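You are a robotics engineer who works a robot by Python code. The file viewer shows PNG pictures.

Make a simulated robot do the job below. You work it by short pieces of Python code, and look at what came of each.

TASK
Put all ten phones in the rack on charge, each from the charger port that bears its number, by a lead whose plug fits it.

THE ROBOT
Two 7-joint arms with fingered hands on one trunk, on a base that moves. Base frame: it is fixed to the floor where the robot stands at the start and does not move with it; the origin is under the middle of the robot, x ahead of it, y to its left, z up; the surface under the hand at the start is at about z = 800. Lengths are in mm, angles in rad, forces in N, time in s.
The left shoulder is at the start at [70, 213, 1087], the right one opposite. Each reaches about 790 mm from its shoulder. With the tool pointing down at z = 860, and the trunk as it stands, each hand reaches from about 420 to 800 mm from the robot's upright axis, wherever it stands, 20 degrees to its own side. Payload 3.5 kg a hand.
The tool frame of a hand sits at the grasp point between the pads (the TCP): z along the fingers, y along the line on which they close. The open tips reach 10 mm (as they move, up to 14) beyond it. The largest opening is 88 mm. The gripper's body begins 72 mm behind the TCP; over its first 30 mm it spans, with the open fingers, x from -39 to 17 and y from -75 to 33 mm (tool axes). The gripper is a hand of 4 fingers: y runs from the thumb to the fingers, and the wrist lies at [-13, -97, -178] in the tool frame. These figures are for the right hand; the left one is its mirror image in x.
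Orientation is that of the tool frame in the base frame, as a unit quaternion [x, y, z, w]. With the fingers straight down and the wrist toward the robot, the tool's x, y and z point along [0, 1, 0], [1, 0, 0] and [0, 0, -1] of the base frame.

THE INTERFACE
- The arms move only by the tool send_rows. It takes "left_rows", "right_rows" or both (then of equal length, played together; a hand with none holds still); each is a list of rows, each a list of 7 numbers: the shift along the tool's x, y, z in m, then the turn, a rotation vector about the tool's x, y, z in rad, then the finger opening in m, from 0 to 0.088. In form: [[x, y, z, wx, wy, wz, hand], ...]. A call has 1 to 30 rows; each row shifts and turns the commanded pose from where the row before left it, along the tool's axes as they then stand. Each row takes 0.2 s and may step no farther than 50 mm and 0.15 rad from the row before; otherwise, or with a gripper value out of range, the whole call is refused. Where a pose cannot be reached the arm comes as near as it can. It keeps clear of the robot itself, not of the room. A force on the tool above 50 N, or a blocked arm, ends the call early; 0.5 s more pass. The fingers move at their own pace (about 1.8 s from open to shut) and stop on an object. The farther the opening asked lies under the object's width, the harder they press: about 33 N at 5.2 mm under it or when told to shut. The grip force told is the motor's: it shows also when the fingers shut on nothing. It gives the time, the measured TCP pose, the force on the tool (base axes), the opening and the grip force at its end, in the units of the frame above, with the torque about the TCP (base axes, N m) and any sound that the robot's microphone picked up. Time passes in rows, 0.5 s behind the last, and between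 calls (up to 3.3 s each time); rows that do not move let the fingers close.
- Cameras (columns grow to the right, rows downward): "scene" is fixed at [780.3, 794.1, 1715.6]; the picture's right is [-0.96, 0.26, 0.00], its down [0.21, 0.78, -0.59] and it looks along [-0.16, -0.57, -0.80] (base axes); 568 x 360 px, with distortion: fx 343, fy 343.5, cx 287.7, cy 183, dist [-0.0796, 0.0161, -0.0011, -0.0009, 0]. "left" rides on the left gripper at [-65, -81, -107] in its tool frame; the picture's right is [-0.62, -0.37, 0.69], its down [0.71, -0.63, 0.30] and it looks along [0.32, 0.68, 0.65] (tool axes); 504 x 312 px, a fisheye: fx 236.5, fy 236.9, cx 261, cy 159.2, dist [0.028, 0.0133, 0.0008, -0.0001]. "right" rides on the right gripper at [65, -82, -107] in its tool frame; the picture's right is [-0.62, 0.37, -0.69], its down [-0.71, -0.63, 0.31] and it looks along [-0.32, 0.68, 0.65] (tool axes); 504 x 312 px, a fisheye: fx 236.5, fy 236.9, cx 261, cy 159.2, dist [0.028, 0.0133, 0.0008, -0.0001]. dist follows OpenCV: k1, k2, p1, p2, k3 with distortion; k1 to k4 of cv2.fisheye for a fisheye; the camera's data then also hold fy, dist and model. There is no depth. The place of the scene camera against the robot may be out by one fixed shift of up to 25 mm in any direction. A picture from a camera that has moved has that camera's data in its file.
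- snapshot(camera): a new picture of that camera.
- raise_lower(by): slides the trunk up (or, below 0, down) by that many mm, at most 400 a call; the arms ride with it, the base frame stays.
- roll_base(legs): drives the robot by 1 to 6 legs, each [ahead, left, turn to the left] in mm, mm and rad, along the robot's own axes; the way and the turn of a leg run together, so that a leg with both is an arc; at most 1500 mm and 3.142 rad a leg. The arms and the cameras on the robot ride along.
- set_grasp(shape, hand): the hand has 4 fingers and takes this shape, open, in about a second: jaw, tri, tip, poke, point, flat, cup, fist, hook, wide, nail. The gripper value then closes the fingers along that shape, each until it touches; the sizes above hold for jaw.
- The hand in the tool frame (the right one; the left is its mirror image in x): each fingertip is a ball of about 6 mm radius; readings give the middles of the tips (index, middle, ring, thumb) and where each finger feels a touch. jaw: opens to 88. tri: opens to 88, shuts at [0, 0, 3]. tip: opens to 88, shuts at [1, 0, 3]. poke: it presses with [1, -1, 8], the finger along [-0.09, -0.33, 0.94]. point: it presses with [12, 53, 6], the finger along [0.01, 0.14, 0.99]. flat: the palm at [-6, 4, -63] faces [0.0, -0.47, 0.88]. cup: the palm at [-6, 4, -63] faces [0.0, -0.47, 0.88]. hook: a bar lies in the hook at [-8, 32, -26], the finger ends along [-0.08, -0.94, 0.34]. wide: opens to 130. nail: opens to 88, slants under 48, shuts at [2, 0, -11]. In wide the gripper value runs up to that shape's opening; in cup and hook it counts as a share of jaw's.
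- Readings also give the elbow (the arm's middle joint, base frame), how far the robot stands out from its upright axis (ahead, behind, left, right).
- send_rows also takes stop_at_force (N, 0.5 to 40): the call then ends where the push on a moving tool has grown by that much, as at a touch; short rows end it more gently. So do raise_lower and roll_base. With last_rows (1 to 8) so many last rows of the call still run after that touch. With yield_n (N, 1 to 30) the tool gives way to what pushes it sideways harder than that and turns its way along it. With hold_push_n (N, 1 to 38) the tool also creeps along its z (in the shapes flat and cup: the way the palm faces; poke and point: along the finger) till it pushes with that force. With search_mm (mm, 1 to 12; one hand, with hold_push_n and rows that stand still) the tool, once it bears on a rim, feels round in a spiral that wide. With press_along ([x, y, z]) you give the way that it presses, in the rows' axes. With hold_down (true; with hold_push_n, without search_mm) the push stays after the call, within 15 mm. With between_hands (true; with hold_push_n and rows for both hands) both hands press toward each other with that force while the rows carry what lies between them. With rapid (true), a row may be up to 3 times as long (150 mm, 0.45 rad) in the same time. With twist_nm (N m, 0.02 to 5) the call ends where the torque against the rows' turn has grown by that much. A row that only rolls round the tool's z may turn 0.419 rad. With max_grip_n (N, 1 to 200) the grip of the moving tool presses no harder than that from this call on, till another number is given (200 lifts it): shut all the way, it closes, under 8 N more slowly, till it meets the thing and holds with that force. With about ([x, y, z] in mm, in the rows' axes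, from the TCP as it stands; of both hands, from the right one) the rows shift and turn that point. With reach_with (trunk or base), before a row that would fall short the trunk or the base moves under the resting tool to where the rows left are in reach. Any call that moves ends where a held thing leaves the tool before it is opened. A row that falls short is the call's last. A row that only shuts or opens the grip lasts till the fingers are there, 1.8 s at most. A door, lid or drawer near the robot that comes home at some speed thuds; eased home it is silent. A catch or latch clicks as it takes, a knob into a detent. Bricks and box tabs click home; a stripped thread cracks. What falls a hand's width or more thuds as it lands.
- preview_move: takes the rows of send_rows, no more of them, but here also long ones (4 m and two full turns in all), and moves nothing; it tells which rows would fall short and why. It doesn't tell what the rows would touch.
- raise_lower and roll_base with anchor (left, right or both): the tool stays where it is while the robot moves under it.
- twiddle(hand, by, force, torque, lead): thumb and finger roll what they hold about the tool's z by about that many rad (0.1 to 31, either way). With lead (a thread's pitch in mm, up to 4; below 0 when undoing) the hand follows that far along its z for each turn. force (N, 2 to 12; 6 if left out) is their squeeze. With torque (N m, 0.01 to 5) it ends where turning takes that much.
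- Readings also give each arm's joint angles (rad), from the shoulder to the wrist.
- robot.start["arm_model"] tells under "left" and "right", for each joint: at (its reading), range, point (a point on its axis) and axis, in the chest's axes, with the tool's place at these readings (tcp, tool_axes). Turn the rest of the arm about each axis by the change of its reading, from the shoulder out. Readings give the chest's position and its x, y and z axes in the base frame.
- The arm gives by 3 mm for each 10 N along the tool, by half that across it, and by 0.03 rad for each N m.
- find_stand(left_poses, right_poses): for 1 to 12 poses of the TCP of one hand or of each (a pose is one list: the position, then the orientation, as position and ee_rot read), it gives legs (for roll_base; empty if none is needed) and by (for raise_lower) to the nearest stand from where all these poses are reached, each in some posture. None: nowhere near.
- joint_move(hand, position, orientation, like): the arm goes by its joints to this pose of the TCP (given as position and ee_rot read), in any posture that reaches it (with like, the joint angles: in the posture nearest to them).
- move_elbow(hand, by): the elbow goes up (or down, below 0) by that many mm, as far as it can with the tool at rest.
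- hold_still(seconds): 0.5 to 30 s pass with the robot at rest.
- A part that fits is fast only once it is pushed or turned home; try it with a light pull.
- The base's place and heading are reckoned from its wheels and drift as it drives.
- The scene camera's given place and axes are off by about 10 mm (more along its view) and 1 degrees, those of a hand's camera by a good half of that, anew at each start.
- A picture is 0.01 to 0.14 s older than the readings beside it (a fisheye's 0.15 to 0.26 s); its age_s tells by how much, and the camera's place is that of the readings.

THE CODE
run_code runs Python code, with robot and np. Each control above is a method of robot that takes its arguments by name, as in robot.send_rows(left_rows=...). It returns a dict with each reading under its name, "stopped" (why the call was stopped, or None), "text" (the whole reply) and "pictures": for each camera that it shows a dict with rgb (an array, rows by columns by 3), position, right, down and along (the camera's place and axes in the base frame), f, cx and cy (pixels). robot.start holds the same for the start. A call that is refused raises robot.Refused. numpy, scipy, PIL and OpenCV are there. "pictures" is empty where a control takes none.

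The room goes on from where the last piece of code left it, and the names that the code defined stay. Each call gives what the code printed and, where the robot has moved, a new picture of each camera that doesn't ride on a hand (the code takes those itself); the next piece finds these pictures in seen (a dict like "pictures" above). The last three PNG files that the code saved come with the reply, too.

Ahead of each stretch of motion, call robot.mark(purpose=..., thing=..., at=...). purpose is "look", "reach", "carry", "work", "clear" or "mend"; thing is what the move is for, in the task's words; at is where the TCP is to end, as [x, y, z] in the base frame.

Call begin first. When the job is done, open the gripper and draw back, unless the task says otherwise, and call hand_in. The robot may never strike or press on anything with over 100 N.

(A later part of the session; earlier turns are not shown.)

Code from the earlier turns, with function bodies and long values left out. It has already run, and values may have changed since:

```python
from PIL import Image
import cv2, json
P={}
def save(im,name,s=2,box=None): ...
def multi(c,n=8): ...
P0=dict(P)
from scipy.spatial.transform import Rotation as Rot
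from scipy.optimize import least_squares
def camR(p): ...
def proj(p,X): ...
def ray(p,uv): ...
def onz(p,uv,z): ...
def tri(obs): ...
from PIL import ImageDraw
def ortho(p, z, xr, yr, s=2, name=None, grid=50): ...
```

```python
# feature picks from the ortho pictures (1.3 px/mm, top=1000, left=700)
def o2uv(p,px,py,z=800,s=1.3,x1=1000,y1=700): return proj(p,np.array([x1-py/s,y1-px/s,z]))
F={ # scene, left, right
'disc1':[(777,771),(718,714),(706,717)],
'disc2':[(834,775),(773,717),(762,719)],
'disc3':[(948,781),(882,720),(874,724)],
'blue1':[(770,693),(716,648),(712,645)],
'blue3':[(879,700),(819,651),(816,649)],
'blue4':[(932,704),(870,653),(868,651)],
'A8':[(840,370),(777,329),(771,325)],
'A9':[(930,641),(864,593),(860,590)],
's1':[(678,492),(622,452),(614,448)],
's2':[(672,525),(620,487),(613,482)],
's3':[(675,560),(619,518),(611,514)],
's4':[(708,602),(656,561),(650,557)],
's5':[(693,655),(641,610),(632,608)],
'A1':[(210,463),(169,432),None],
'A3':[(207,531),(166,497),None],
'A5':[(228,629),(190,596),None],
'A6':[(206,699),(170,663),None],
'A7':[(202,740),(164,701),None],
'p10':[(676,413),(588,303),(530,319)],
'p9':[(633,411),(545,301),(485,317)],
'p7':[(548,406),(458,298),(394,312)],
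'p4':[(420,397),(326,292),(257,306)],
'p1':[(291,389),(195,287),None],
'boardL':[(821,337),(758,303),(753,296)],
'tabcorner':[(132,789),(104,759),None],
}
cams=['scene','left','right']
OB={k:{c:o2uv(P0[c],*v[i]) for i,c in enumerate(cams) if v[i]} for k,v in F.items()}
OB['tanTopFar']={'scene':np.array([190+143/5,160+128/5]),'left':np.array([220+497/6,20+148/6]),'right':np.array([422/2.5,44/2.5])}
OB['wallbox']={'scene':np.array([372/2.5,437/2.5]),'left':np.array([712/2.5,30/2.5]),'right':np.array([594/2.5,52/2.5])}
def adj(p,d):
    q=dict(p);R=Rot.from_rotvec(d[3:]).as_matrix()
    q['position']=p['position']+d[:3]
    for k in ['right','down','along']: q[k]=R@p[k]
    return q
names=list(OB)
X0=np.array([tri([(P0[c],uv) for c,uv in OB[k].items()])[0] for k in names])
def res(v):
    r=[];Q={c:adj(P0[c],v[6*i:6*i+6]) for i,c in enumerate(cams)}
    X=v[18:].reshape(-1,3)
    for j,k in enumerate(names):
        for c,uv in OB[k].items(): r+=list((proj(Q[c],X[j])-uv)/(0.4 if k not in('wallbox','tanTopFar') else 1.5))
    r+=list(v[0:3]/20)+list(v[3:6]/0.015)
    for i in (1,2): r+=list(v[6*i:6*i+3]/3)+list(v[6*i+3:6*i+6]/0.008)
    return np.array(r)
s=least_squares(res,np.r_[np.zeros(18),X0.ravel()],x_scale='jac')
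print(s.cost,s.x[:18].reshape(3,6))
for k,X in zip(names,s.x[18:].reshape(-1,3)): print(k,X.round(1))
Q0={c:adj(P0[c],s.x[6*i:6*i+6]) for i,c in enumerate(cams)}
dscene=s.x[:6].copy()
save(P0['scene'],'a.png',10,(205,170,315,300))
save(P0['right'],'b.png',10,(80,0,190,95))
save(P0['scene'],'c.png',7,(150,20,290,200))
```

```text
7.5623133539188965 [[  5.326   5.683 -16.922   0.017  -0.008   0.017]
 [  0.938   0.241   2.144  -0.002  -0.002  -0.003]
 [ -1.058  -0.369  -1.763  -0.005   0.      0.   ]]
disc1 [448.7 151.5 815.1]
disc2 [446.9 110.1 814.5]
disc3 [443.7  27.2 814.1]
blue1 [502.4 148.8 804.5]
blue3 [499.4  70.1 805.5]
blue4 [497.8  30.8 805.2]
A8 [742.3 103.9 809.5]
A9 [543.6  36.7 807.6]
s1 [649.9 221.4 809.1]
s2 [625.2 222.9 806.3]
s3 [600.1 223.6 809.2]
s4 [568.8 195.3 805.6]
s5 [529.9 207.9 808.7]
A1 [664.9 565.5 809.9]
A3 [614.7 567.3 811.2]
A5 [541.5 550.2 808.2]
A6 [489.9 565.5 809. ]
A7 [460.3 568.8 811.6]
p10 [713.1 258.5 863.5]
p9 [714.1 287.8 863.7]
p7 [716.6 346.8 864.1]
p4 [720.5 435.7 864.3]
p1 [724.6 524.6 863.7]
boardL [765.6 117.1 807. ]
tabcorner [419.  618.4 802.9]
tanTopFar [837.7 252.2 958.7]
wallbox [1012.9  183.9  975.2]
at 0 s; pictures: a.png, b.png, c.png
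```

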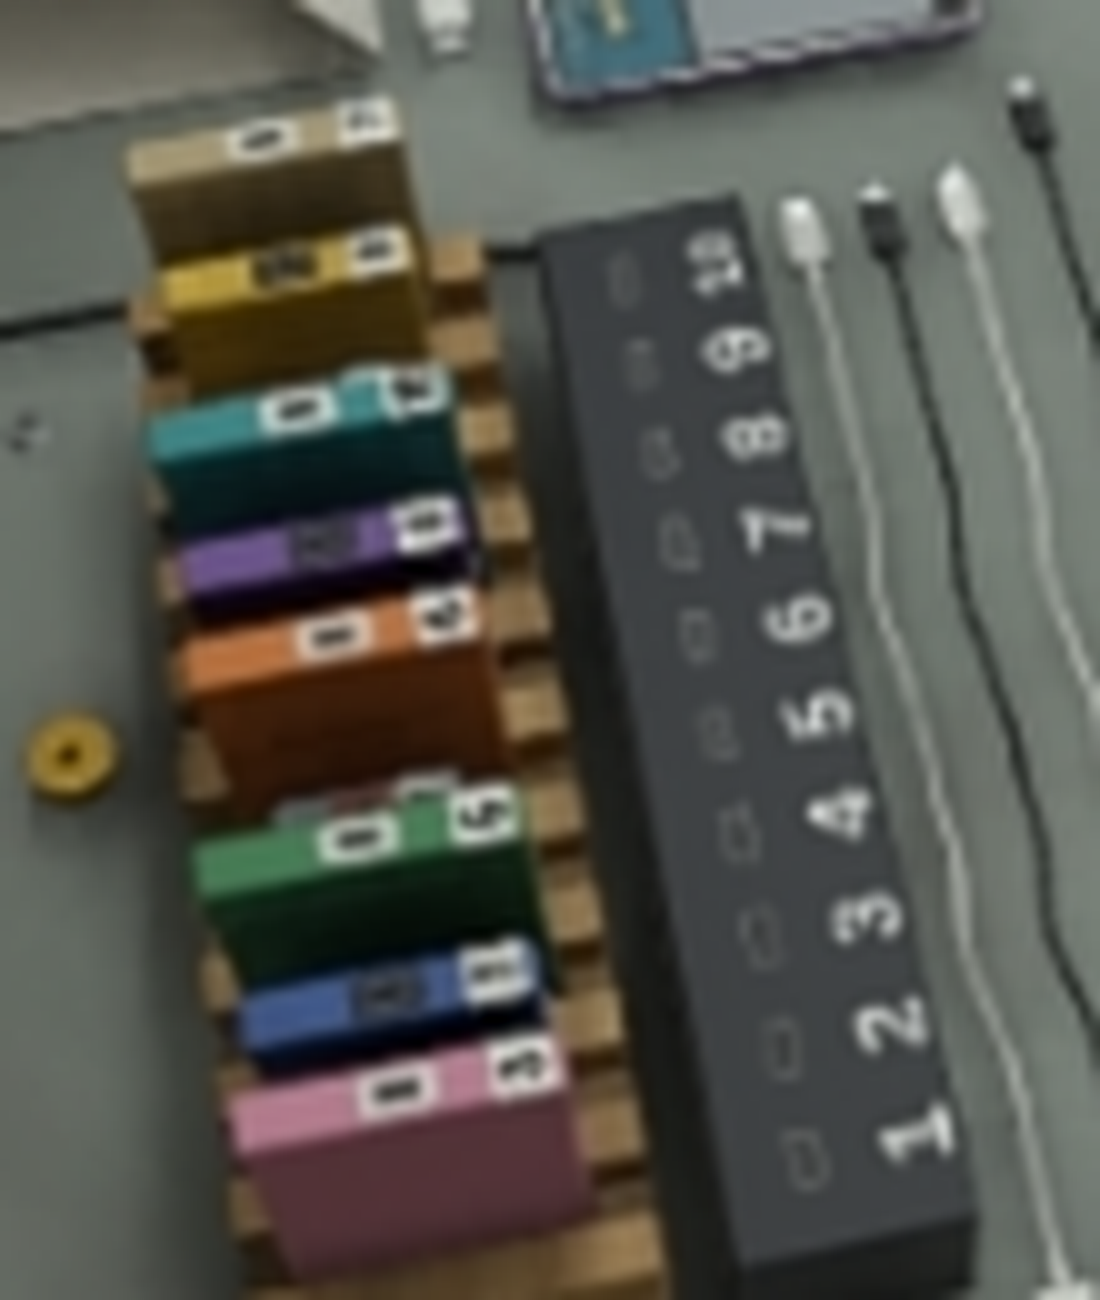

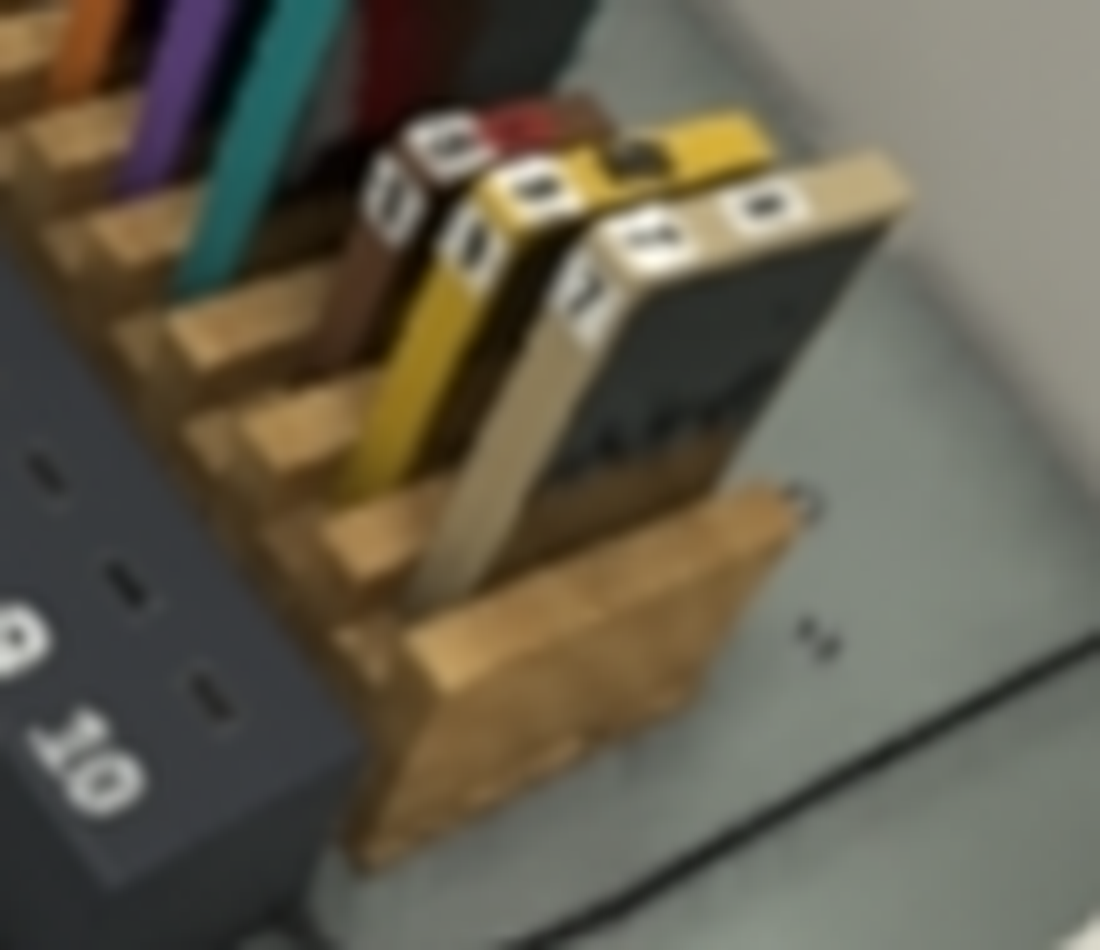

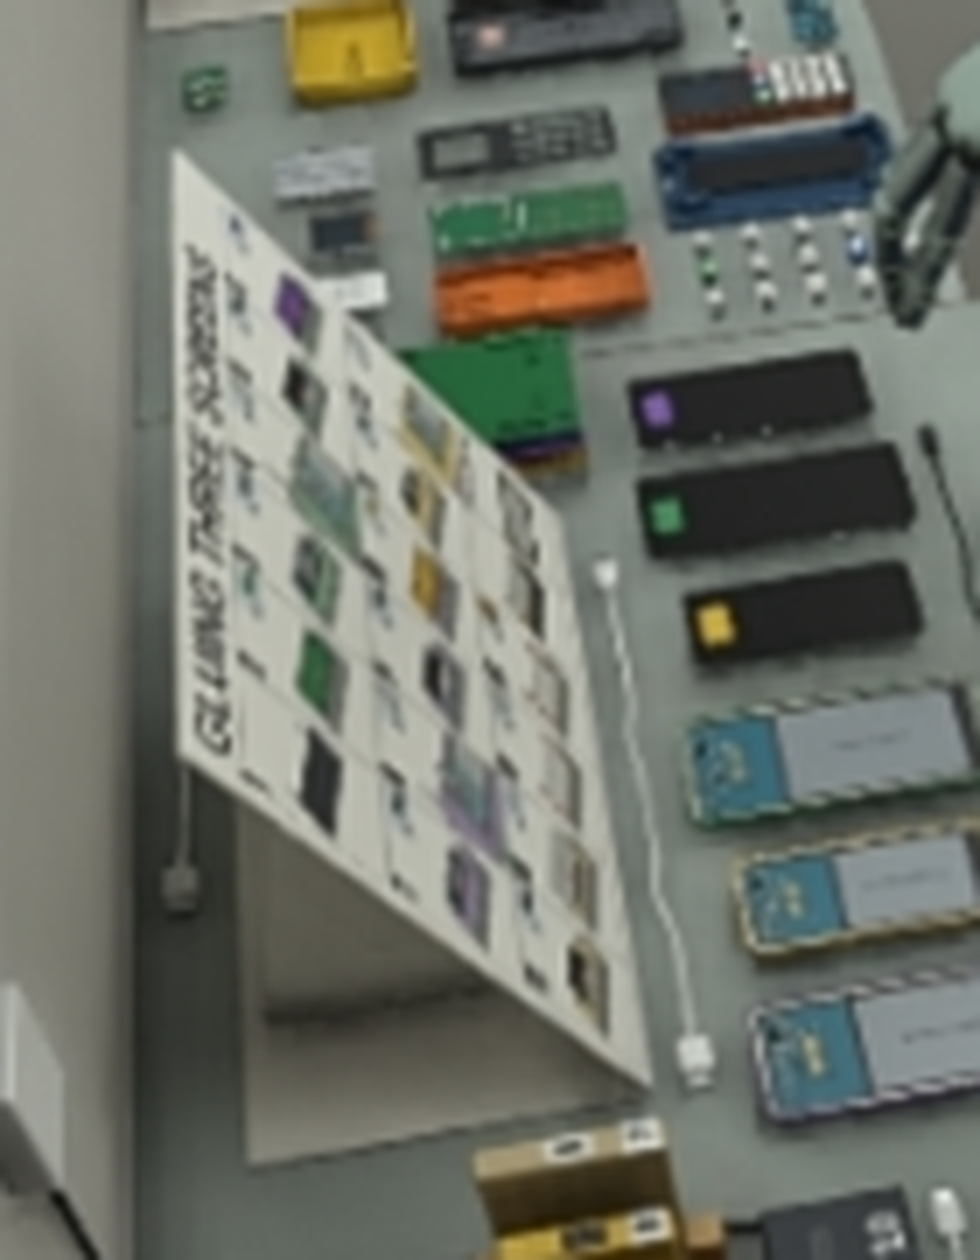

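```python
sc=lambda x,y:np.array([205+x/10-0.45,170+y/10-0.45]); lf=lambda x,y:np.array([220+x/6-0.42,20+y/6-0.42]); rt=lambda x,y:np.array([80+x/10-0.45,y/10-0.45])
S,L,R_=Q0['scene'],Q0['left'],Q0['right']
ph={'pink':[(S,sc(395,1090)),(L,lf(130,628))],'blue':[(S,sc(388,995)),(L,lf(200,590))],'green':[(S,sc(358,838)),(L,lf(205,518))],
'grey':[(S,sc(360,805)),(L,lf(325,518))],'orange':[(S,sc(333,636)),(L,lf(311,428))],'purple':[(S,sc(322,543)),(L,lf(366,385))],
'teal':[(S,sc(298,410)),(L,lf(385,313))],'brown':[(R_,rt(518,128)),(L,lf(490,316))],'yellow':[(S,sc(285,267)),(L,lf(512,243)),(R_,rt(632,160))],'tan':[(S,sc(262,138)),(L,lf(535,167)),(R_,rt(768,207))]}
for k,o in ph.items(): print(k,tri(o))
s7=lambda x,y:np.array([150+x/7-0.43,20+y/7-0.43])
r25=lambda x,y:np.array([x/2.5-0.3,y/2.5-0.3])
print('board top left',tri([(S,s7(180,755)),(R_,r25(670,79))]))
T=tri([(S,s7(180,755)),(R_,r25(670,79))])[0]
print('top right',onz(S,s7(175,148),T[2]))
for n,uv in dict(A10=(180,885),A10tip=(180,912),cord=(187,770),wall1=(135,900),wall2=(137,300),baseL=(248,1165),baseL2=(238,820),botR=(558,510),botL=(652,1085),strut=(265,1022),s8=(605,572),s9=(929,440)).items(): print(n,onz(S,s7(*uv),804))
ortho(S,803,(350,1050),(-550,650),1.25,'a.png')
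```

```text
pink (array([815.299, 521.38 , 964.244]), [array([0.5, 0.5]), array([ 0.1, -0.6])])
blue (array([814.27 , 490.698, 946.789]), [array([0., 0.]), array([ 0., -0.])])
green (array([813.424, 461.082, 969.592]), [array([-0., -0.]), array([-0.,  0.])])
grey (array([812.887, 430.335, 919.523]), [array([0.2, 0.3]), array([ 0. , -0.3])])
orange (array([810.865, 401.792, 957.451]), [array([-0.1, -0.2]), array([-0. ,  0.2])])
purple (array([809.4  , 372.145, 950.559]), [array([-0.1, -0.1]), array([-0. ,  0.2])])
teal (array([808.546, 342.996, 967.328]), [array([-0.1, -0.2]), array([-0. ,  0.2])])
brown (array([807.932, 313.333, 924.216]), [array([ 0.1, -0.1]), array([0.1, 0.1])])
yellow (array([805.285, 284.071, 943.102]), [array([ 0. , -0.1]), array([-0.1,  0.1]), array([0.1, 0.1])])
tan (array([804.667, 253.613, 960.356]), [array([-0.1, -0.2]), array([-0.2,  0.1]), array([-0.3,  0.2])])
board top left (array([ 916.788,  110.616, 1058.136]), [array([-0.2, -0.3]), array([-0.5,  0. ])])
top right [ 897.661 -301.41  1058.136]
A10 [973.284 -68.865 804.   ]
A10tip [974.319 -50.752 804.   ]
cord [ 965.161 -148.882  804.   ]
wall1 [995.953 -64.592 804.   ]
wall2 [ 973.642 -571.671  804.   ]
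baseL [952.874 112.412 804.   ]
baseL2 [ 941.606 -106.091  804.   ]
botR [ 747.135 -302.196  804.   ]
botL [765.06  113.657 804.   ]
strut [938.448  30.204 804.   ]
s8 [ 729.536 -243.311  804.   ]
s9 [ 528.62  -308.753  804.   ]
at 0 s; pictures: a.png
```

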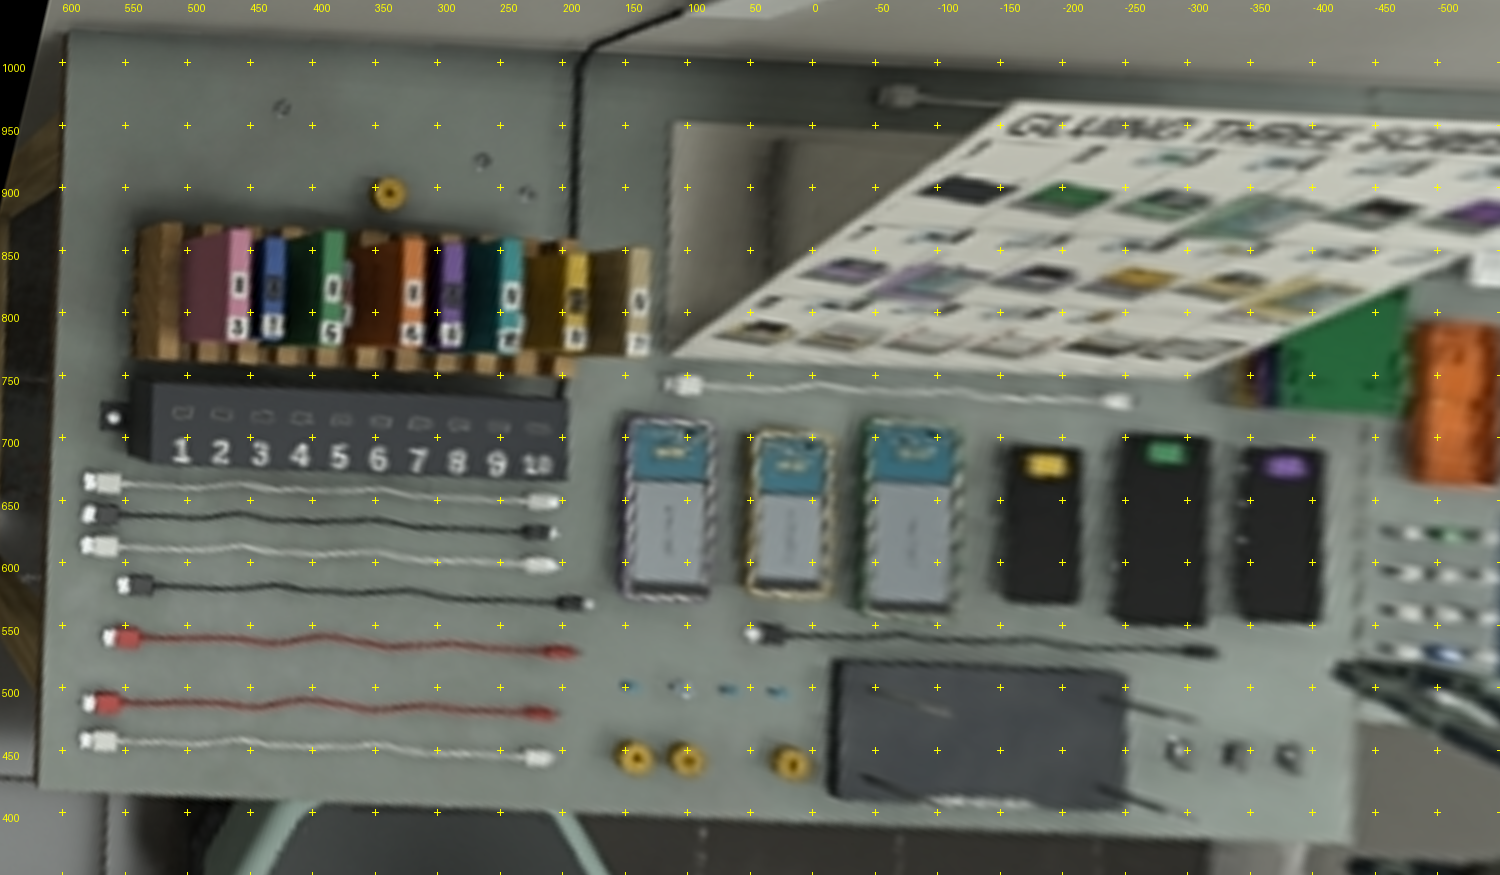

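```python
robot.mark(purpose='reach',thing='lead plugs',at=[460,568,810])
r=robot.set_grasp(shape='nail',hand='left'); 
r=robot.set_grasp(shape='nail',hand='right'); print(r['text'])
for c in ['scene','left','right']: P[c]=multi(c,4)
save(P['left'],'a.png',2.5)
save(P['scene'],'b.png',8,(260,0,400,100))
save(P['scene'],'c.png',7,(390,30,568,170))
```

```text
t: 1.8
left_position: [378.5, 415.5, 1204.4]
left_ee_rot: [0.708, 0.706, -0.002, 0.0]
left_contact_force: [0.3, -0.2, -1.1]
left_wrist_torque: [-0.02, 0.02, 0.02]
left_width: 87.9
left_grip_force: 0.2
left_shape: nail
left_fingertips: [[0.3, 49.7, 1.7], [7.2, -3.3, -38.7], [20.9, -6.2, -46.0], [-0.3, -49.8, 1.8]]
left_joint angles: [2.965, -0.07, -1.243, 1.614, -1.271, -0.733, 0.04]
left_elbow: [127.8, 220.8, 1379.8]
right_position: [561.1, 11.9, 1139.0]
right_ee_rot: [0.707, 0.708, -0.001, 0.0]
right_contact_force: [-0.2, 0.4, 0.0]
right_wrist_torque: [0.05, -0.01, 0.01]
right_width: 87.8
right_grip_force: 0.0
right_shape: nail
right_fingertips: [[1.4, 49.8, 1.5], [-7.4, -2.3, -34.8], [-20.6, -6.7, -43.1], [0.8, -50.1, 0.9]]
right_joint angles: [2.567, -0.131, 0.902, 1.126, 1.047, -0.611, -0.269]
right_elbow: [241.5, -151.2, 1319.9]
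trunk travel left (down, up): [-650.0, 190.0]
robot x, y, heading: [0.7, 0.7, 0.002]
stands out: [619.0, 265.0, 467.0, 271.0]
chest position: [3.3, 0.7, 1086.6]
chest axes: [[1.0, 0.0, -0.0024], [0.0, 1.0, -0.0012], [0.0024, 0.0012, 1.0]]
at 2 s; pictures: scene, a.png, b.png, c.png
```

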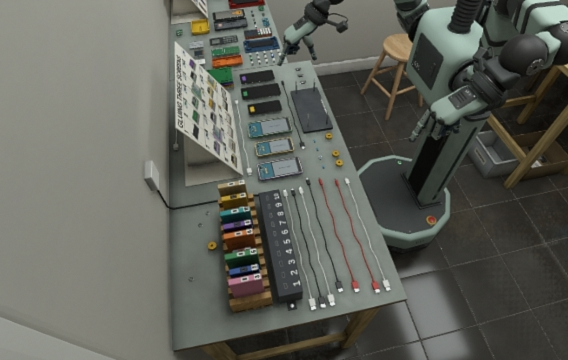

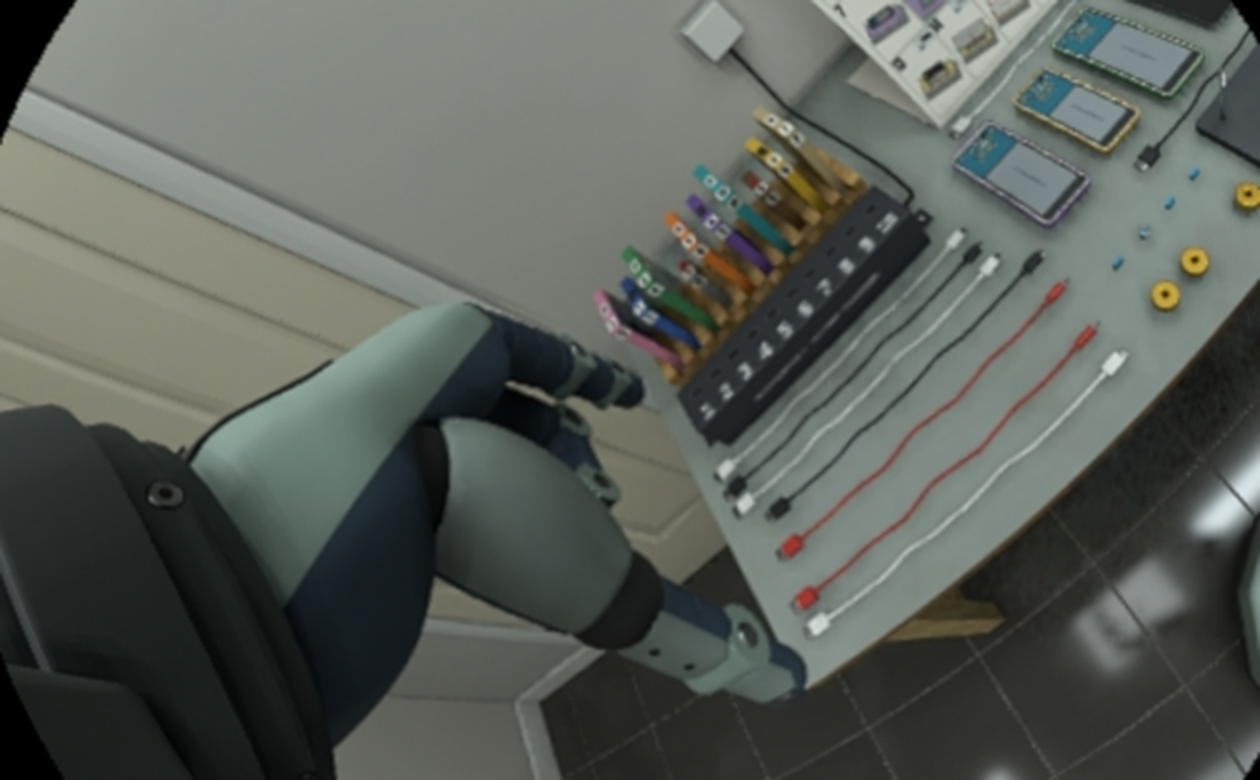

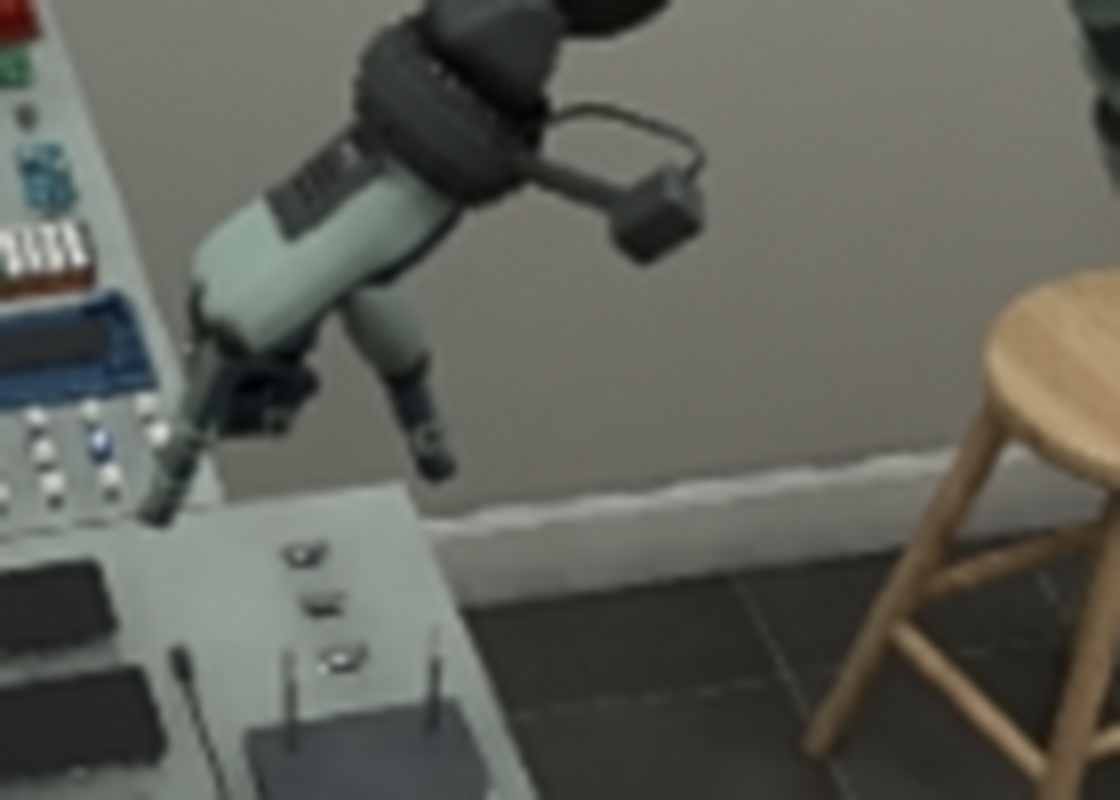

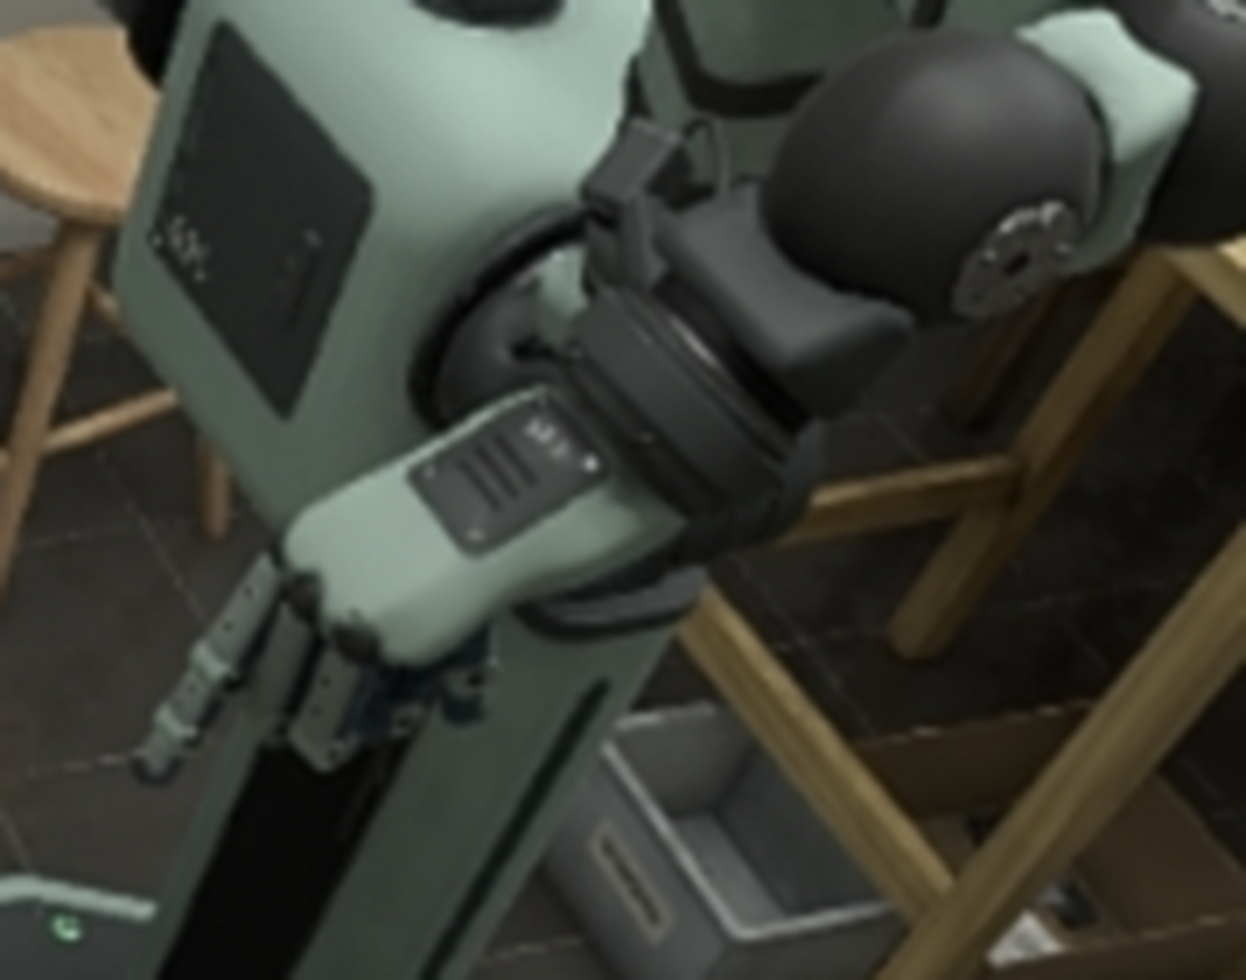

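```python
AM=robot.start['arm_model']
def fk(h,q,full=False):
    m=AM[h]; R=np.eye(3); t=np.zeros(3); pts=[]
    for i in range(7):
        a=np.array(m['axis'][i]);a=a/np.linalg.norm(a); p=np.array(m['point'][i])
        pts.append(R@p+t)
        Ri=Rot.from_rotvec(a*(q[i]-m['at'][i])).as_matrix()
        t=t+R@(p-Ri@p); R=R@Ri
    T=np.array(m['tool_axes']).T
    u,s_,vt=np.linalg.svd(T);T=u@vt
    if full: return R@np.array(m['tcp'])+t,R@T,np.array(pts)
    return R@np.array(m['tcp'])+t,R@T
def ik(h,pos,R,q0,chest,w=0.02):
    cp,cR=chest
    p=cR.T@(np.array(pos)-cp); Rt=cR.T@R
    rg=np.array(AM[h]['range'])
    def f(q):
        a,B=fk(h,q); return np.r_[(a-p)/10,Rot.from_matrix(B@Rt.T).as_rotvec()*20,w*(q-q0),0.05*((q-rg.mean(1))/(rg[:,1]-rg[:,0])*2)**4]
    s=least_squares(f,np.clip(q0,rg[:,0]+.011,rg[:,1]-.011),bounds=(rg[:,0]+.01,rg[:,1]-.01),max_nfev=60)
    return s.x,np.linalg.norm(s.fun[:6])
TH=-0.042
Rt_=Rot.from_rotvec([0,0,TH]).as_matrix()
ex,ey,ez=Rt_[:,0],Rt_[:,1],np.array([0,0,1.])
def frame(y,z):
    z=np.array(z,float);z/=np.linalg.norm(z);y=np.array(y,float);y=y-z*(y@z);y/=np.linalg.norm(y)
    return np.array([np.cross(y,z),y,z]).T
def quat(R): return Rot.from_matrix(R).as_quat().tolist()
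al=np.radians(46);ca,sa=np.cos(al),np.sin(al)
Lpick=frame(ex,sa*ey-ca*ez); Rpick=frame(ex,-sa*ey-ca*ez)
Lins=frame(ey,ca*ex-sa*ez); Rins=frame(ex,ca*ey-sa*ez)
LP=[([460,566,806],Lpick),([665,562,806],Lpick),([724,524,876],Lins),([713,258,876],Lins)]
RP=[([447,225,806],Rpick),([650,222,806],Rpick),([815,521,980],Rins),([805,253,980],Rins)]
print(robot.find_stand(left_poses=[p+quat(R) for p,R in LP],right_poses=[p+quat(R) for p,R in RP]))
rng=np.random.default_rng(0)
def best(h,p,R,chest,n=5):
    rg=np.array(AM[h]['range']);out=[]
    for i in range(n):
        q0=np.array(AM[h]['at']) if i==0 else rg[:,0]+(rg[:,1]-rg[:,0])*rng.uniform(.2,.8,7)
        q,e=ik(h,p,R,q0,chest,0.001); out.append((e+ 0.01*np.abs((q-rg.mean(1))/(rg[:,1]-rg[:,0])*2).max(),q))
    out.sort(key=lambda a:a[0]);return out[0]
for cz in (1087,1200):
  for cx in (0,100):
    ch=(np.array([cx,390,cz]),Rt_);print('chest',ch[0])
    for h,PP in (('left',LP),('right',RP)):
        for p,R in PP:
            e,q=best(h,p,R,ch,3);print(h,p,round(e,2),q.round(2),(fk(h,q,True)[2][3]+ch[0]).round())
```

```text
{'stopped': None, 'text': 'legs: None\nby: None', 'legs': None, 'by': None, 'pictures': {}}
chest [   0  390 1087]
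left [460, 566, 806] 0.01 [ 2.02 -0.3   0.53  1.98  1.3   0.24  0.3 ] [ 328.  501. 1187.]
left [665, 562, 806] 0.01 [ 1.38  0.11  1.63  0.77  1.16  1.11 -1.41] [ 359.  606. 1035.]
left [724, 524, 876] 0.01 [ 1.11  0.08  2.06  0.9  -0.59  1.55 -1.21] [339. 601. 969.]
left [713, 258, 876] 6.15 [ 1.26 -0.39  1.99  0.51  0.09  1.44 -0.4 ] [ 321.  465. 1019.]
right [447, 225, 806] 0.01 [ 2.   -0.39  0.62  1.85  1.37  0.14  0.26] [ 320.  303. 1177.]
right [650, 222, 806] 0.01 [ 1.49 -0.39  0.52  0.36  1.19  0.08 -0.87] [ 332.  302. 1042.]
right [815, 521, 980] 8.24 [ 1.64 -0.35  0.43  0.2  -0.   -0.38  0.5 ] [ 341.  289. 1081.]
right [805, 253, 980] 4.12 [ 1.64  0.08  0.76  0.2  -0.   -0.71  0.  ] [ 364.  171. 1088.]
chest [ 100  390 1087]
left [460, 566, 806] 0.72 [ 2.01 -0.39  0.69  2.33  1.46  0.17  0.73] [ 417.  472. 1181.]
left [665, 562, 806] 0.01 [ 1.91 -0.19  0.51  1.51  1.21  0.25 -0.18] [ 447.  533. 1160.]
left [724, 524, 876] 0.01 [ 2.03 -0.21  0.53  1.43  1.21  0.07  1.79] [ 435.  527. 1191.]
left [713, 258, 876] 2.21 [ 1.16 -0.39  1.93  0.79  0.02  1.81 -0.4 ] [412. 464. 993.]
right [447, 225, 806] 1.76 [ 2.04 -0.39  0.79  2.23  1.46  0.09  0.62] [ 413.  307. 1189.]
right [650, 222, 806] 0.01 [ 0.91  0.3   2.01  1.55  0.22  1.88 -2.38] [405. 115. 920.]
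right [815, 521, 980] 0.37 [ 1.68 -0.38  0.46  0.2  -0.   -0.59  0.5 ] [ 438.  297. 1093.]
right [805, 253, 980] 0.0 [ 1.85  0.45  1.07  0.95  0.34 -0.45 -0.34] [ 437.   70. 1151.]
chest [   0  390 1200]
left [460, 566, 806] 0.01 [ 1.61 -0.31  0.42  1.65  1.34  0.4   0.28] [ 345.  500. 1186.]
left [665, 562, 806] 0.01 [ 1.14  0.05  1.61  0.56  0.54  1.1  -1.85] [ 337.  586. 1078.]
left [724, 524, 876] 0.01 [1.2  0.   1.8  0.51 0.55 1.19 0.07] [ 345.  575. 1100.]
left [713, 258, 876] 7.86 [ 1.11 -0.39  1.87  0.41  0.05  1.24 -0.3 ] [ 306.  464. 1092.]
right [447, 225, 806] 0.01 [ 0.8   0.4   1.64  1.7   0.11  1.91 -2.08] [ 272.   88. 1004.]
right [650, 222, 806] 0.01 [ 1.06 -0.16  1.77  0.35  0.13  1.15 -2.29] [ 321.  251. 1066.]
right [815, 521, 980] 9.24 [ 1.47 -0.35  0.45  0.2  -0.   -0.25  0.39] [ 336.  289. 1147.]
right [805, 253, 980] 4.86 [ 1.46  0.09  0.87  0.2  -0.   -0.57 -0.16] [ 359.  173. 1149.]
chest [ 100  390 1200]
left [460, 566, 806] 1.29 [ 0.82  0.65  1.36  2.08  0.    2.   -1.92] [ 349.  757. 1025.]
left [665, 562, 806] 0.01 [ 1.52 -0.17  0.54  1.15  1.22  0.45 -0.29] [ 454.  538. 1162.]
left [724, 524, 876] 0.01 [ 0.88  0.33  2.03  1.37  0.43  1.71 -0.08] [ 397.  672. 1027.]
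left [713, 258, 876] 3.45 [ 1.02 -0.39  1.8   0.64  0.05  1.59 -0.22] [ 394.  463. 1069.]
right [447, 225, 806] 0.01 [-0.26 -0.37  2.5   1.86 -1.44  0.19  1.71] [121. 299. 934.]
right [650, 222, 806] 0.01 [ 0.93  0.19  1.85  1.17  0.8   1.62 -1.65] [ 409.  149. 1030.]
right [815, 521, 980] 1.11 [ 1.47 -0.37  0.49  0.2  -0.   -0.4   0.36] [ 434.  296. 1149.]
right [805, 253, 980] 0.0 [ 1.61  0.43  1.07  0.89  0.19 -0.38 -0.41] [ 446.   76. 1199.]
at 2 s; pictures: scene
```

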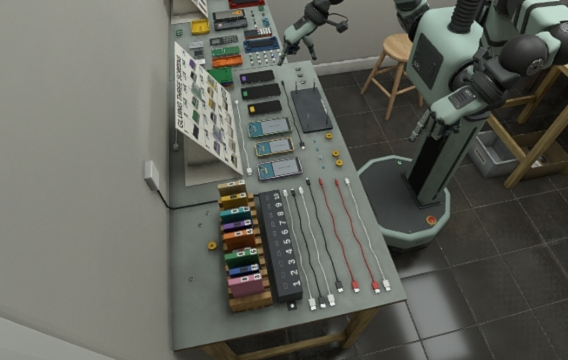

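```python
import time
def ikf(h,pos,R,q0,chest,it=40,mid=0.02):
    # damped LS with joint-limit avoidance
    m=AM[h];cp,cR=chest;p=cR.T@(np.array(pos,float)-cp);Rt=cR.T@R
    rg=np.array(m['range']);q=np.array(q0,float);c=rg.mean(1);hw=(rg[:,1]-rg[:,0])/2
    ax=np.array(m['axis']);ax/=np.linalg.norm(ax,axis=1)[:,None];pt=np.array(m['point'])
    T=np.array(m['tool_axes']).T;tc=np.array(m['tcp']);at=np.array(m['at'])
    for k in range(it):
        Rs=Rot.from_rotvec(ax*(q-at)[:,None]).as_matrix()
        Rc=np.eye(3);t=np.zeros(3);A=np.zeros((7,3));Pn=np.zeros((7,3))
        for i in range(7):
            A[i]=Rc@ax[i];Pn[i]=Rc@pt[i]+t;t=t+Rc@(pt[i]-Rs[i]@pt[i]);Rc=Rc@Rs[i]
        x=Rc@tc+t;E=Rt@(Rc@T).T
        e=np.r_[(p-x)/300,cv2.Rodrigues(E)[0].ravel()]
        J=np.vstack([np.cross(A,x-Pn).T/300,A.T])
        mg=np.minimum(q-rg[:,0],rg[:,1]-q)
        g=np.where(mg<0.35,np.sign(c-q)*(0.35-mg),0)
        W=np.diag(np.where(mg<0.35,mid**2*4,0)+1e-3)
        dq=np.linalg.solve(J.T@J+W,J.T@e+mid**2*4*g*(1 if k<it-6 else 0))
        dq*=min(1,0.4/(np.abs(dq).max()+1e-9))
        q=np.clip(q+dq,rg[:,0]+.02,rg[:,1]-.02)
    return q,np.linalg.norm(e)*300,np.minimum(q-rg[:,0],rg[:,1]-q).min()
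qa=np.array([1.9,-0.1,0.7,1.5,1.2,0.2,0.])
t0=time.time()
tests=[('left',[460,566,806],Lpick),('right',[447,225,806],Rpick),('left',[615,566,806],Lpick),('right',[600,225,806],Rpick),('left',[722,465,876],Lins),('left',[718,375,876],Lins),('right',[815,521,980],Rins),('right',[813,430,940],Rins)]
for cz in (1087,1170,1250):
  for cx in (40,90,140):
    for cy in (360,420):
        ch=(np.array([cx,cy,cz]),Rt_)
        o=[ikf(h,p,R,qa,ch) for h,p,R in tests]
        print(ch[0],' '.join('%4.0f/%.2f'%(e,m) for q,e,m in o))
print(time.time()-t0)
```

```text
[  40  360 1087]    0/0.08   32/0.02    0/0.30    0/0.03    0/0.13  147/0.02   76/0.02   46/0.02
[  40  420 1087]    3/0.02    1/0.02    0/0.17    0/0.17   76/0.02  274/0.02   56/0.02   33/0.02
[  90  360 1087]    2/0.02   60/0.02    0/0.25    3/0.02    0/0.13   50/0.02   34/0.02    0/0.24
[  90  420 1087]   33/0.02   23/0.02    0/0.13    0/0.13   14/0.02    0/0.03    3/0.08    0/0.46
[ 140  360 1087]   60/0.02   93/0.02    0/0.18    8/0.02    0/0.12   33/0.02    0/0.15    0/0.51
[ 140  420 1087]   76/0.02   68/0.02    0/0.06    0/0.08   10/0.02  123/0.02    0/0.40    0/0.67
[  40  360 1170]    0/0.06   49/0.02    0/0.31    0/0.07    0/0.19    0/0.24   80/0.02   55/0.02
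[  40  420 1170]   11/0.02    3/0.02    0/0.20    0/0.19    0/0.30  192/0.02   60/0.02   43/0.04
[  90  360 1170]   20/0.02   86/0.02    0/0.24    3/0.02    0/0.14    0/0.22   40/0.02    3/0.15
[  90  420 1170]   57/0.02   46/0.02    0/0.13    0/0.13    7/0.02  242/0.02    8/0.05    0/0.41
[ 140  360 1170]   85/0.02  128/0.02    0/0.16   17/0.02    0/0.10   44/0.02    0/0.15    0/0.48
[ 140  420 1170]  109/0.02   99/0.02    0/0.05    0/0.06   14/0.02  118/0.02    0/0.39    0/0.64
[  40  360 1250]    0/0.09   44/0.02    0/0.35    0/0.31    0/0.34   38/0.11   94/0.02   74/0.02
[  40  420 1250]    5/0.02    1/0.02    0/0.33    0/0.33    0/0.11   76/0.02   74/0.02   62/0.03
[  90  360 1250]    9/0.02   85/0.02    0/0.26    0/0.19    0/0.16    0/0.27   54/0.02   30/0.11
[  90  420 1250]   52/0.02   39/0.02    0/0.15    0/0.15    0/0.31   68/0.02   27/0.02   12/0.33
[ 140  360 1250]   70/0.02  132/0.02    0/0.19    6/0.02    0/0.12    0/0.27   17/0.02    0/0.39
[ 140  420 1250]  106/0.02   92/0.02    0/0.09    0/0.10    4/0.02    0/0.17    0/0.34    0/0.56
3.2682974338531494
at 2 s; pictures: none, as the robot has not moved
```

```python
print(onz(S,(484,178),0),onz(S,(508,187),0),onz(S,(388,119),0),onz(S,(345,345),0),onz(S,(450,205),200),onz(S,(400,238),200))
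ST={}
def upd(r):
    ST.update({k:v for k,v in r.items() if k not in('pictures',)}); return r
def pose(h): return np.array(ST[h+'_position'],float),Rot.from_quat(ST[h+'_ee_rot']).as_matrix()
def chest():
    return np.array(ST['chest position'],float),np.array(ST['chest axes'],float).T
robot.mark(purpose='reach',thing='white lead',at=[460,566,900])
r=upd(robot.raise_lower(by=80))
r=upd(robot.roll_base(legs=[[0,400,0]]));print(r['text'])
for c in ['scene','left','right']: P[c]=multi(c,4)
P1=dict(P)
save(P['right'],'a.png',2.5)
save(P['left'],'b.png',2.5)
```

```text
[-713.928 -100.074    0.   ] [-826.31     0.351    0.   ] [-331.595 -731.797    0.   ] [462.344 583.649   0.   ] [-257.774  113.807  200.   ] [ 79.458 219.683 200.   ]
t: 6.7
left_position: [375.8, 817.1, 1285.0]
left_ee_rot: [0.706, 0.708, 0.0, 0.0]
left_contact_force: [-0.4, -0.6, 0.9]
left_wrist_torque: [0.02, 0.01, 0.01]
left_width: 87.9
left_grip_force: 0.0
left_shape: nail
left_fingertips: [[0.3, 49.7, 1.7], [7.2, -3.3, -38.7], [20.9, -6.2, -46.0], [-0.3, -49.8, 1.8]]
left_joint angles: [2.964, -0.07, -1.241, 1.614, -1.267, -0.733, 0.038]
left_elbow: [125.3, 621.8, 1456.2]
right_position: [559.7, 414.4, 1219.6]
right_ee_rot: [0.706, 0.708, -0.001, 0.0]
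right_contact_force: [0.0, 0.7, -0.7]
right_wrist_torque: [0.01, -0.01, 0.01]
right_width: 87.8
right_grip_force: 0.0
right_shape: nail
right_fingertips: [[0.0, 49.2, 2.6], [-7.7, -3.3, -39.0], [-20.6, -6.4, -46.1], [0.8, -50.1, 0.9]]
right_joint angles: [2.567, -0.131, 0.904, 1.126, 1.049, -0.609, -0.271]
right_elbow: [240.7, 249.0, 1399.5]
trunk travel left (down, up): [-730.0, 110.0]
robot x, y, heading: [-1.7, 400.0, 0.002]
stands out: [619.0, 265.0, 467.0, 271.0]
chest position: [-0.2, 401.9, 1166.6]
chest axes: [[1.0, 0.0023, -0.0025], [-0.0023, 1.0, -0.0016], [0.0025, 0.0016, 1.0]]
at 7 s; pictures: scene, a.png, b.png
```

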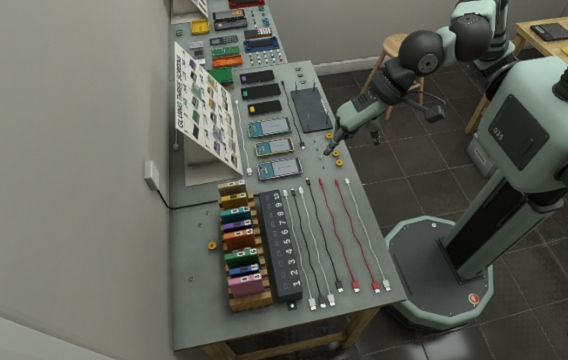

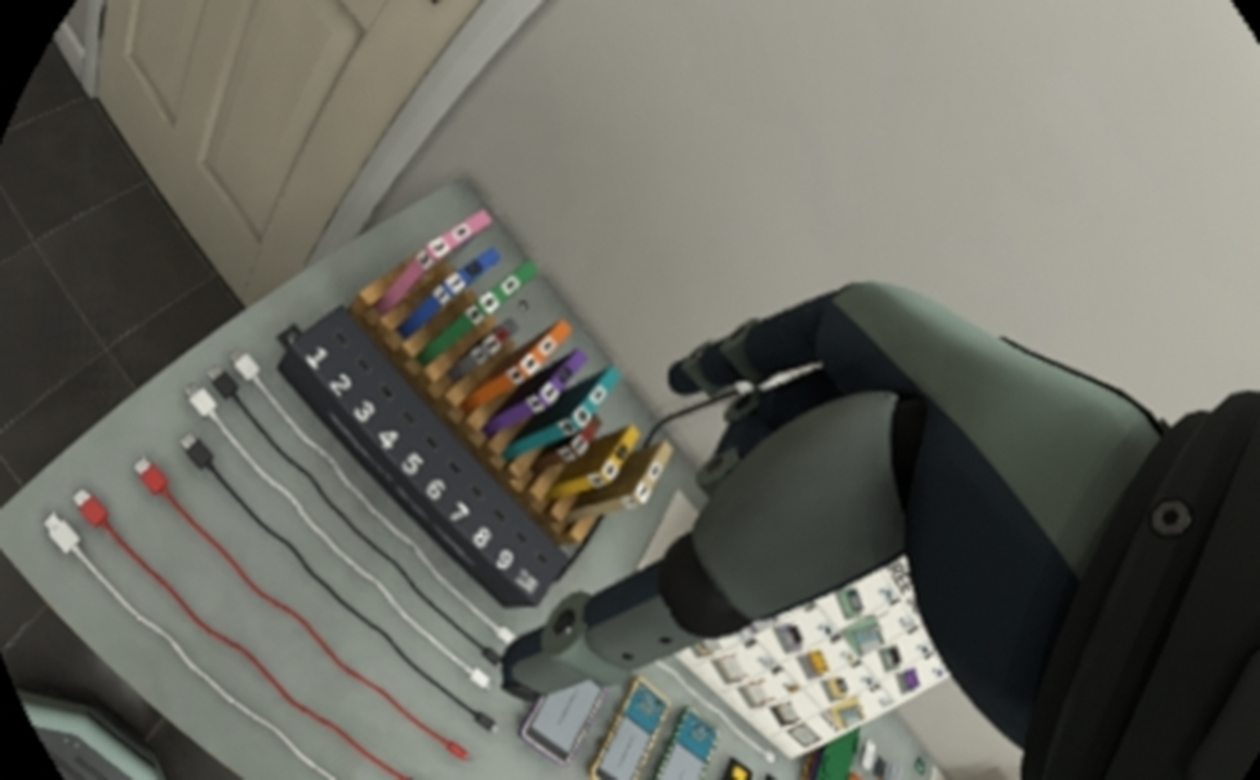

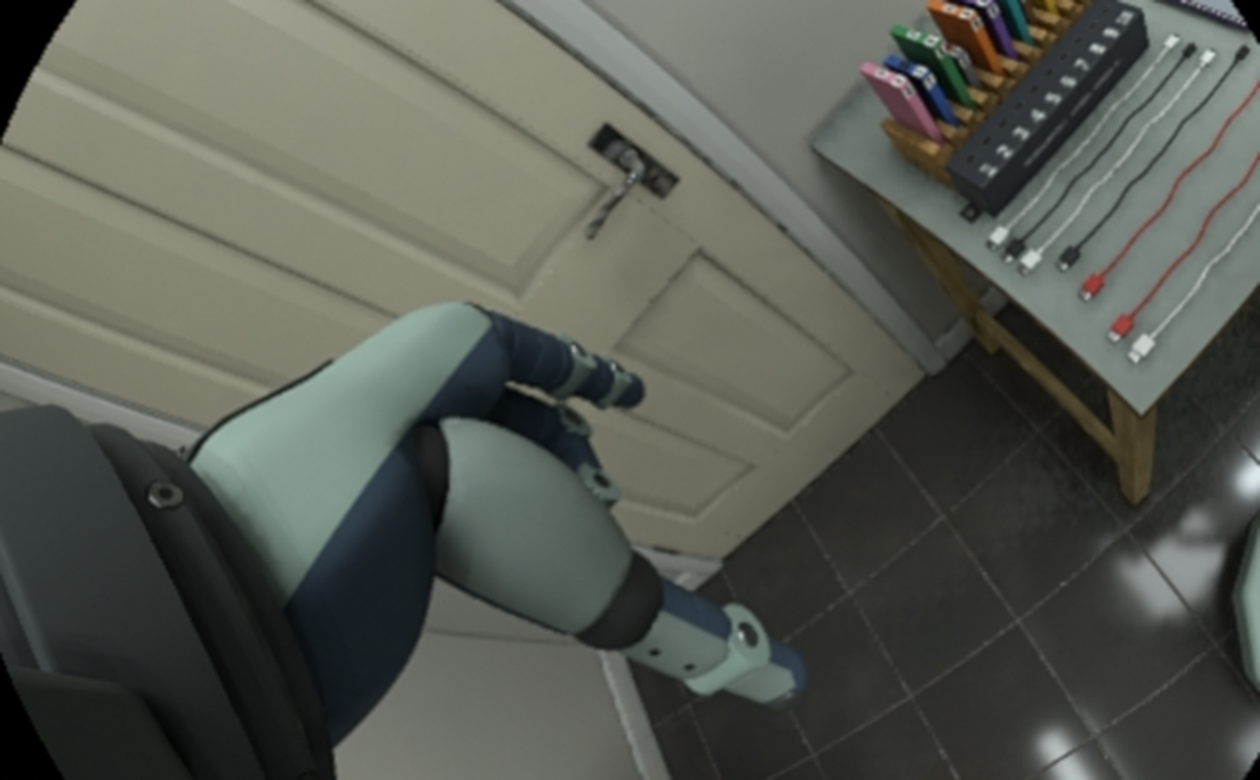

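```python
from scipy.spatial.transform import Slerp
from scipy.interpolate import CubicSpline
WID={'left':88.,'right':88.}
def path(h,wps,n=None,vmax=38,wmax=0.13,ease=True,start=None):
    """wps: list of (p,R,w). returns function sampling + length in rows"""
    p0,R0=start if start else pose(h)
    ps=[p0]+[np.array(w[0],float) for w in wps];Rs=[R0]+[w[1] for w in wps];ws=[WID[h]]+[w[2] for w in wps]
    d=[max(np.linalg.norm(ps[i+1]-ps[i])/vmax,Rot.from_matrix(Rs[i].T@Rs[i+1]).magnitude()/wmax,1e-3) for i in range(len(wps))]
    s=np.r_[0,np.cumsum(d)];Ltot=s[-1];s=s/Ltot
    sl=Slerp(s,Rot.from_matrix(Rs));ps=np.array(ps)
    def f(u):
        u=min(max(u,0),1)
        return np.array([np.interp(u,s,ps[:,k]) for k in range(3)]),sl(u).as_matrix(),np.interp(u,s,ws)
    return f,Ltot
def mkrows(f,n,ease=True):
    if ease and n>=4:
        v=np.ones(n);v[0]=v[-1]=0.45;v[1]=v[-2]=0.85
    else: v=np.ones(n)
    us=np.r_[0,np.cumsum(v)]/v.sum();rows=[];a=f(0)
    for u in us[1:]:
        b=f(u);rows.append(list(a[1].T@(b[0]-a[0])/1000)+list(Rot.from_matrix(a[1].T@b[1]).as_rotvec())+[float(np.clip(b[2],0,88))/1000]);a=b
    return [[float(x) for x in r] for r in rows]
def brief(r,hs=('left','right')):
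    s='t %.1f stopped=%s'%(r['t'],r['stopped'])
    for h in hs: s+='\n %s p=%s F=%s T=%s w=%s g=%s q=%s'%(h,r[h+'_position'],r[h+'_contact_force'],r[h+'_wrist_torque'],r[h+'_width'],r[h+'_grip_force'],np.round(r[h+'_joint angles'],2))
    for l in r['text'].split('\n'):
        if not any(l.startswith(k) for k in('t:','left_','right_','trunk travel','robot x','stands out','chest ')) or 'touch' in l: s+='\n '+l
    print(s)
def move(left=None,right=None,vmax=38,wmax=0.125,preview=False,tail=0,quiet=False,nmin=1,**kw):
    fs={};n=nmin
    for h,w in(('left',left),('right',right)):
        if w is None: continue
        if isinstance(w,tuple): w=[w]
        f,L=path(h,w,vmax=vmax,wmax=wmax);fs[h]=(f,w[-1]);n=max(n,int(np.ceil(L+(1.4 if L>2 else 0))))
    rows={h+'_rows':mkrows(f,n) for h,(f,w) in fs.items()}
    for k in rows: rows[k]+=[[0,0,0,0,0,0,rows[k][-1][6]]]*tail
    n+=tail
    if preview:
        if n>30:
            rows={h+'_rows':mkrows(f,30) for h,(f,w) in fs.items()}
        t=robot.preview_move(**rows)['text'];print(n,t);return t
    k=int(np.ceil(n/30));ch=int(np.ceil(n/k))
    for i in range(0,n,ch):
        r=upd(robot.send_rows(**{a:v[i:i+ch] for a,v in rows.items()},**kw))
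        if r['stopped']: break
    for h,(f,w) in fs.items(): WID[h]=w[2]
    if not quiet or r['stopped']:
        brief(r,list(fs))
        for h,(f,w) in fs.items():
            p,R=pose(h);print('  err',h,(p-w[0]).round(1),np.degrees(Rot.from_matrix(R@w[1].T).as_rotvec()).round(1))
    return r
move(right=([447,232,850],Rpick,30),preview=True)
```

```text
13 every row is in reach
right fingertips at the last pose, as now bent (base frame): [[495.0, 227.0, 849.0], [444.0, 254.0, 883.0], [440.0, 250.0, 898.0], [396.0, 232.0, 850.0]]
at 7 s; pictures: scene
```

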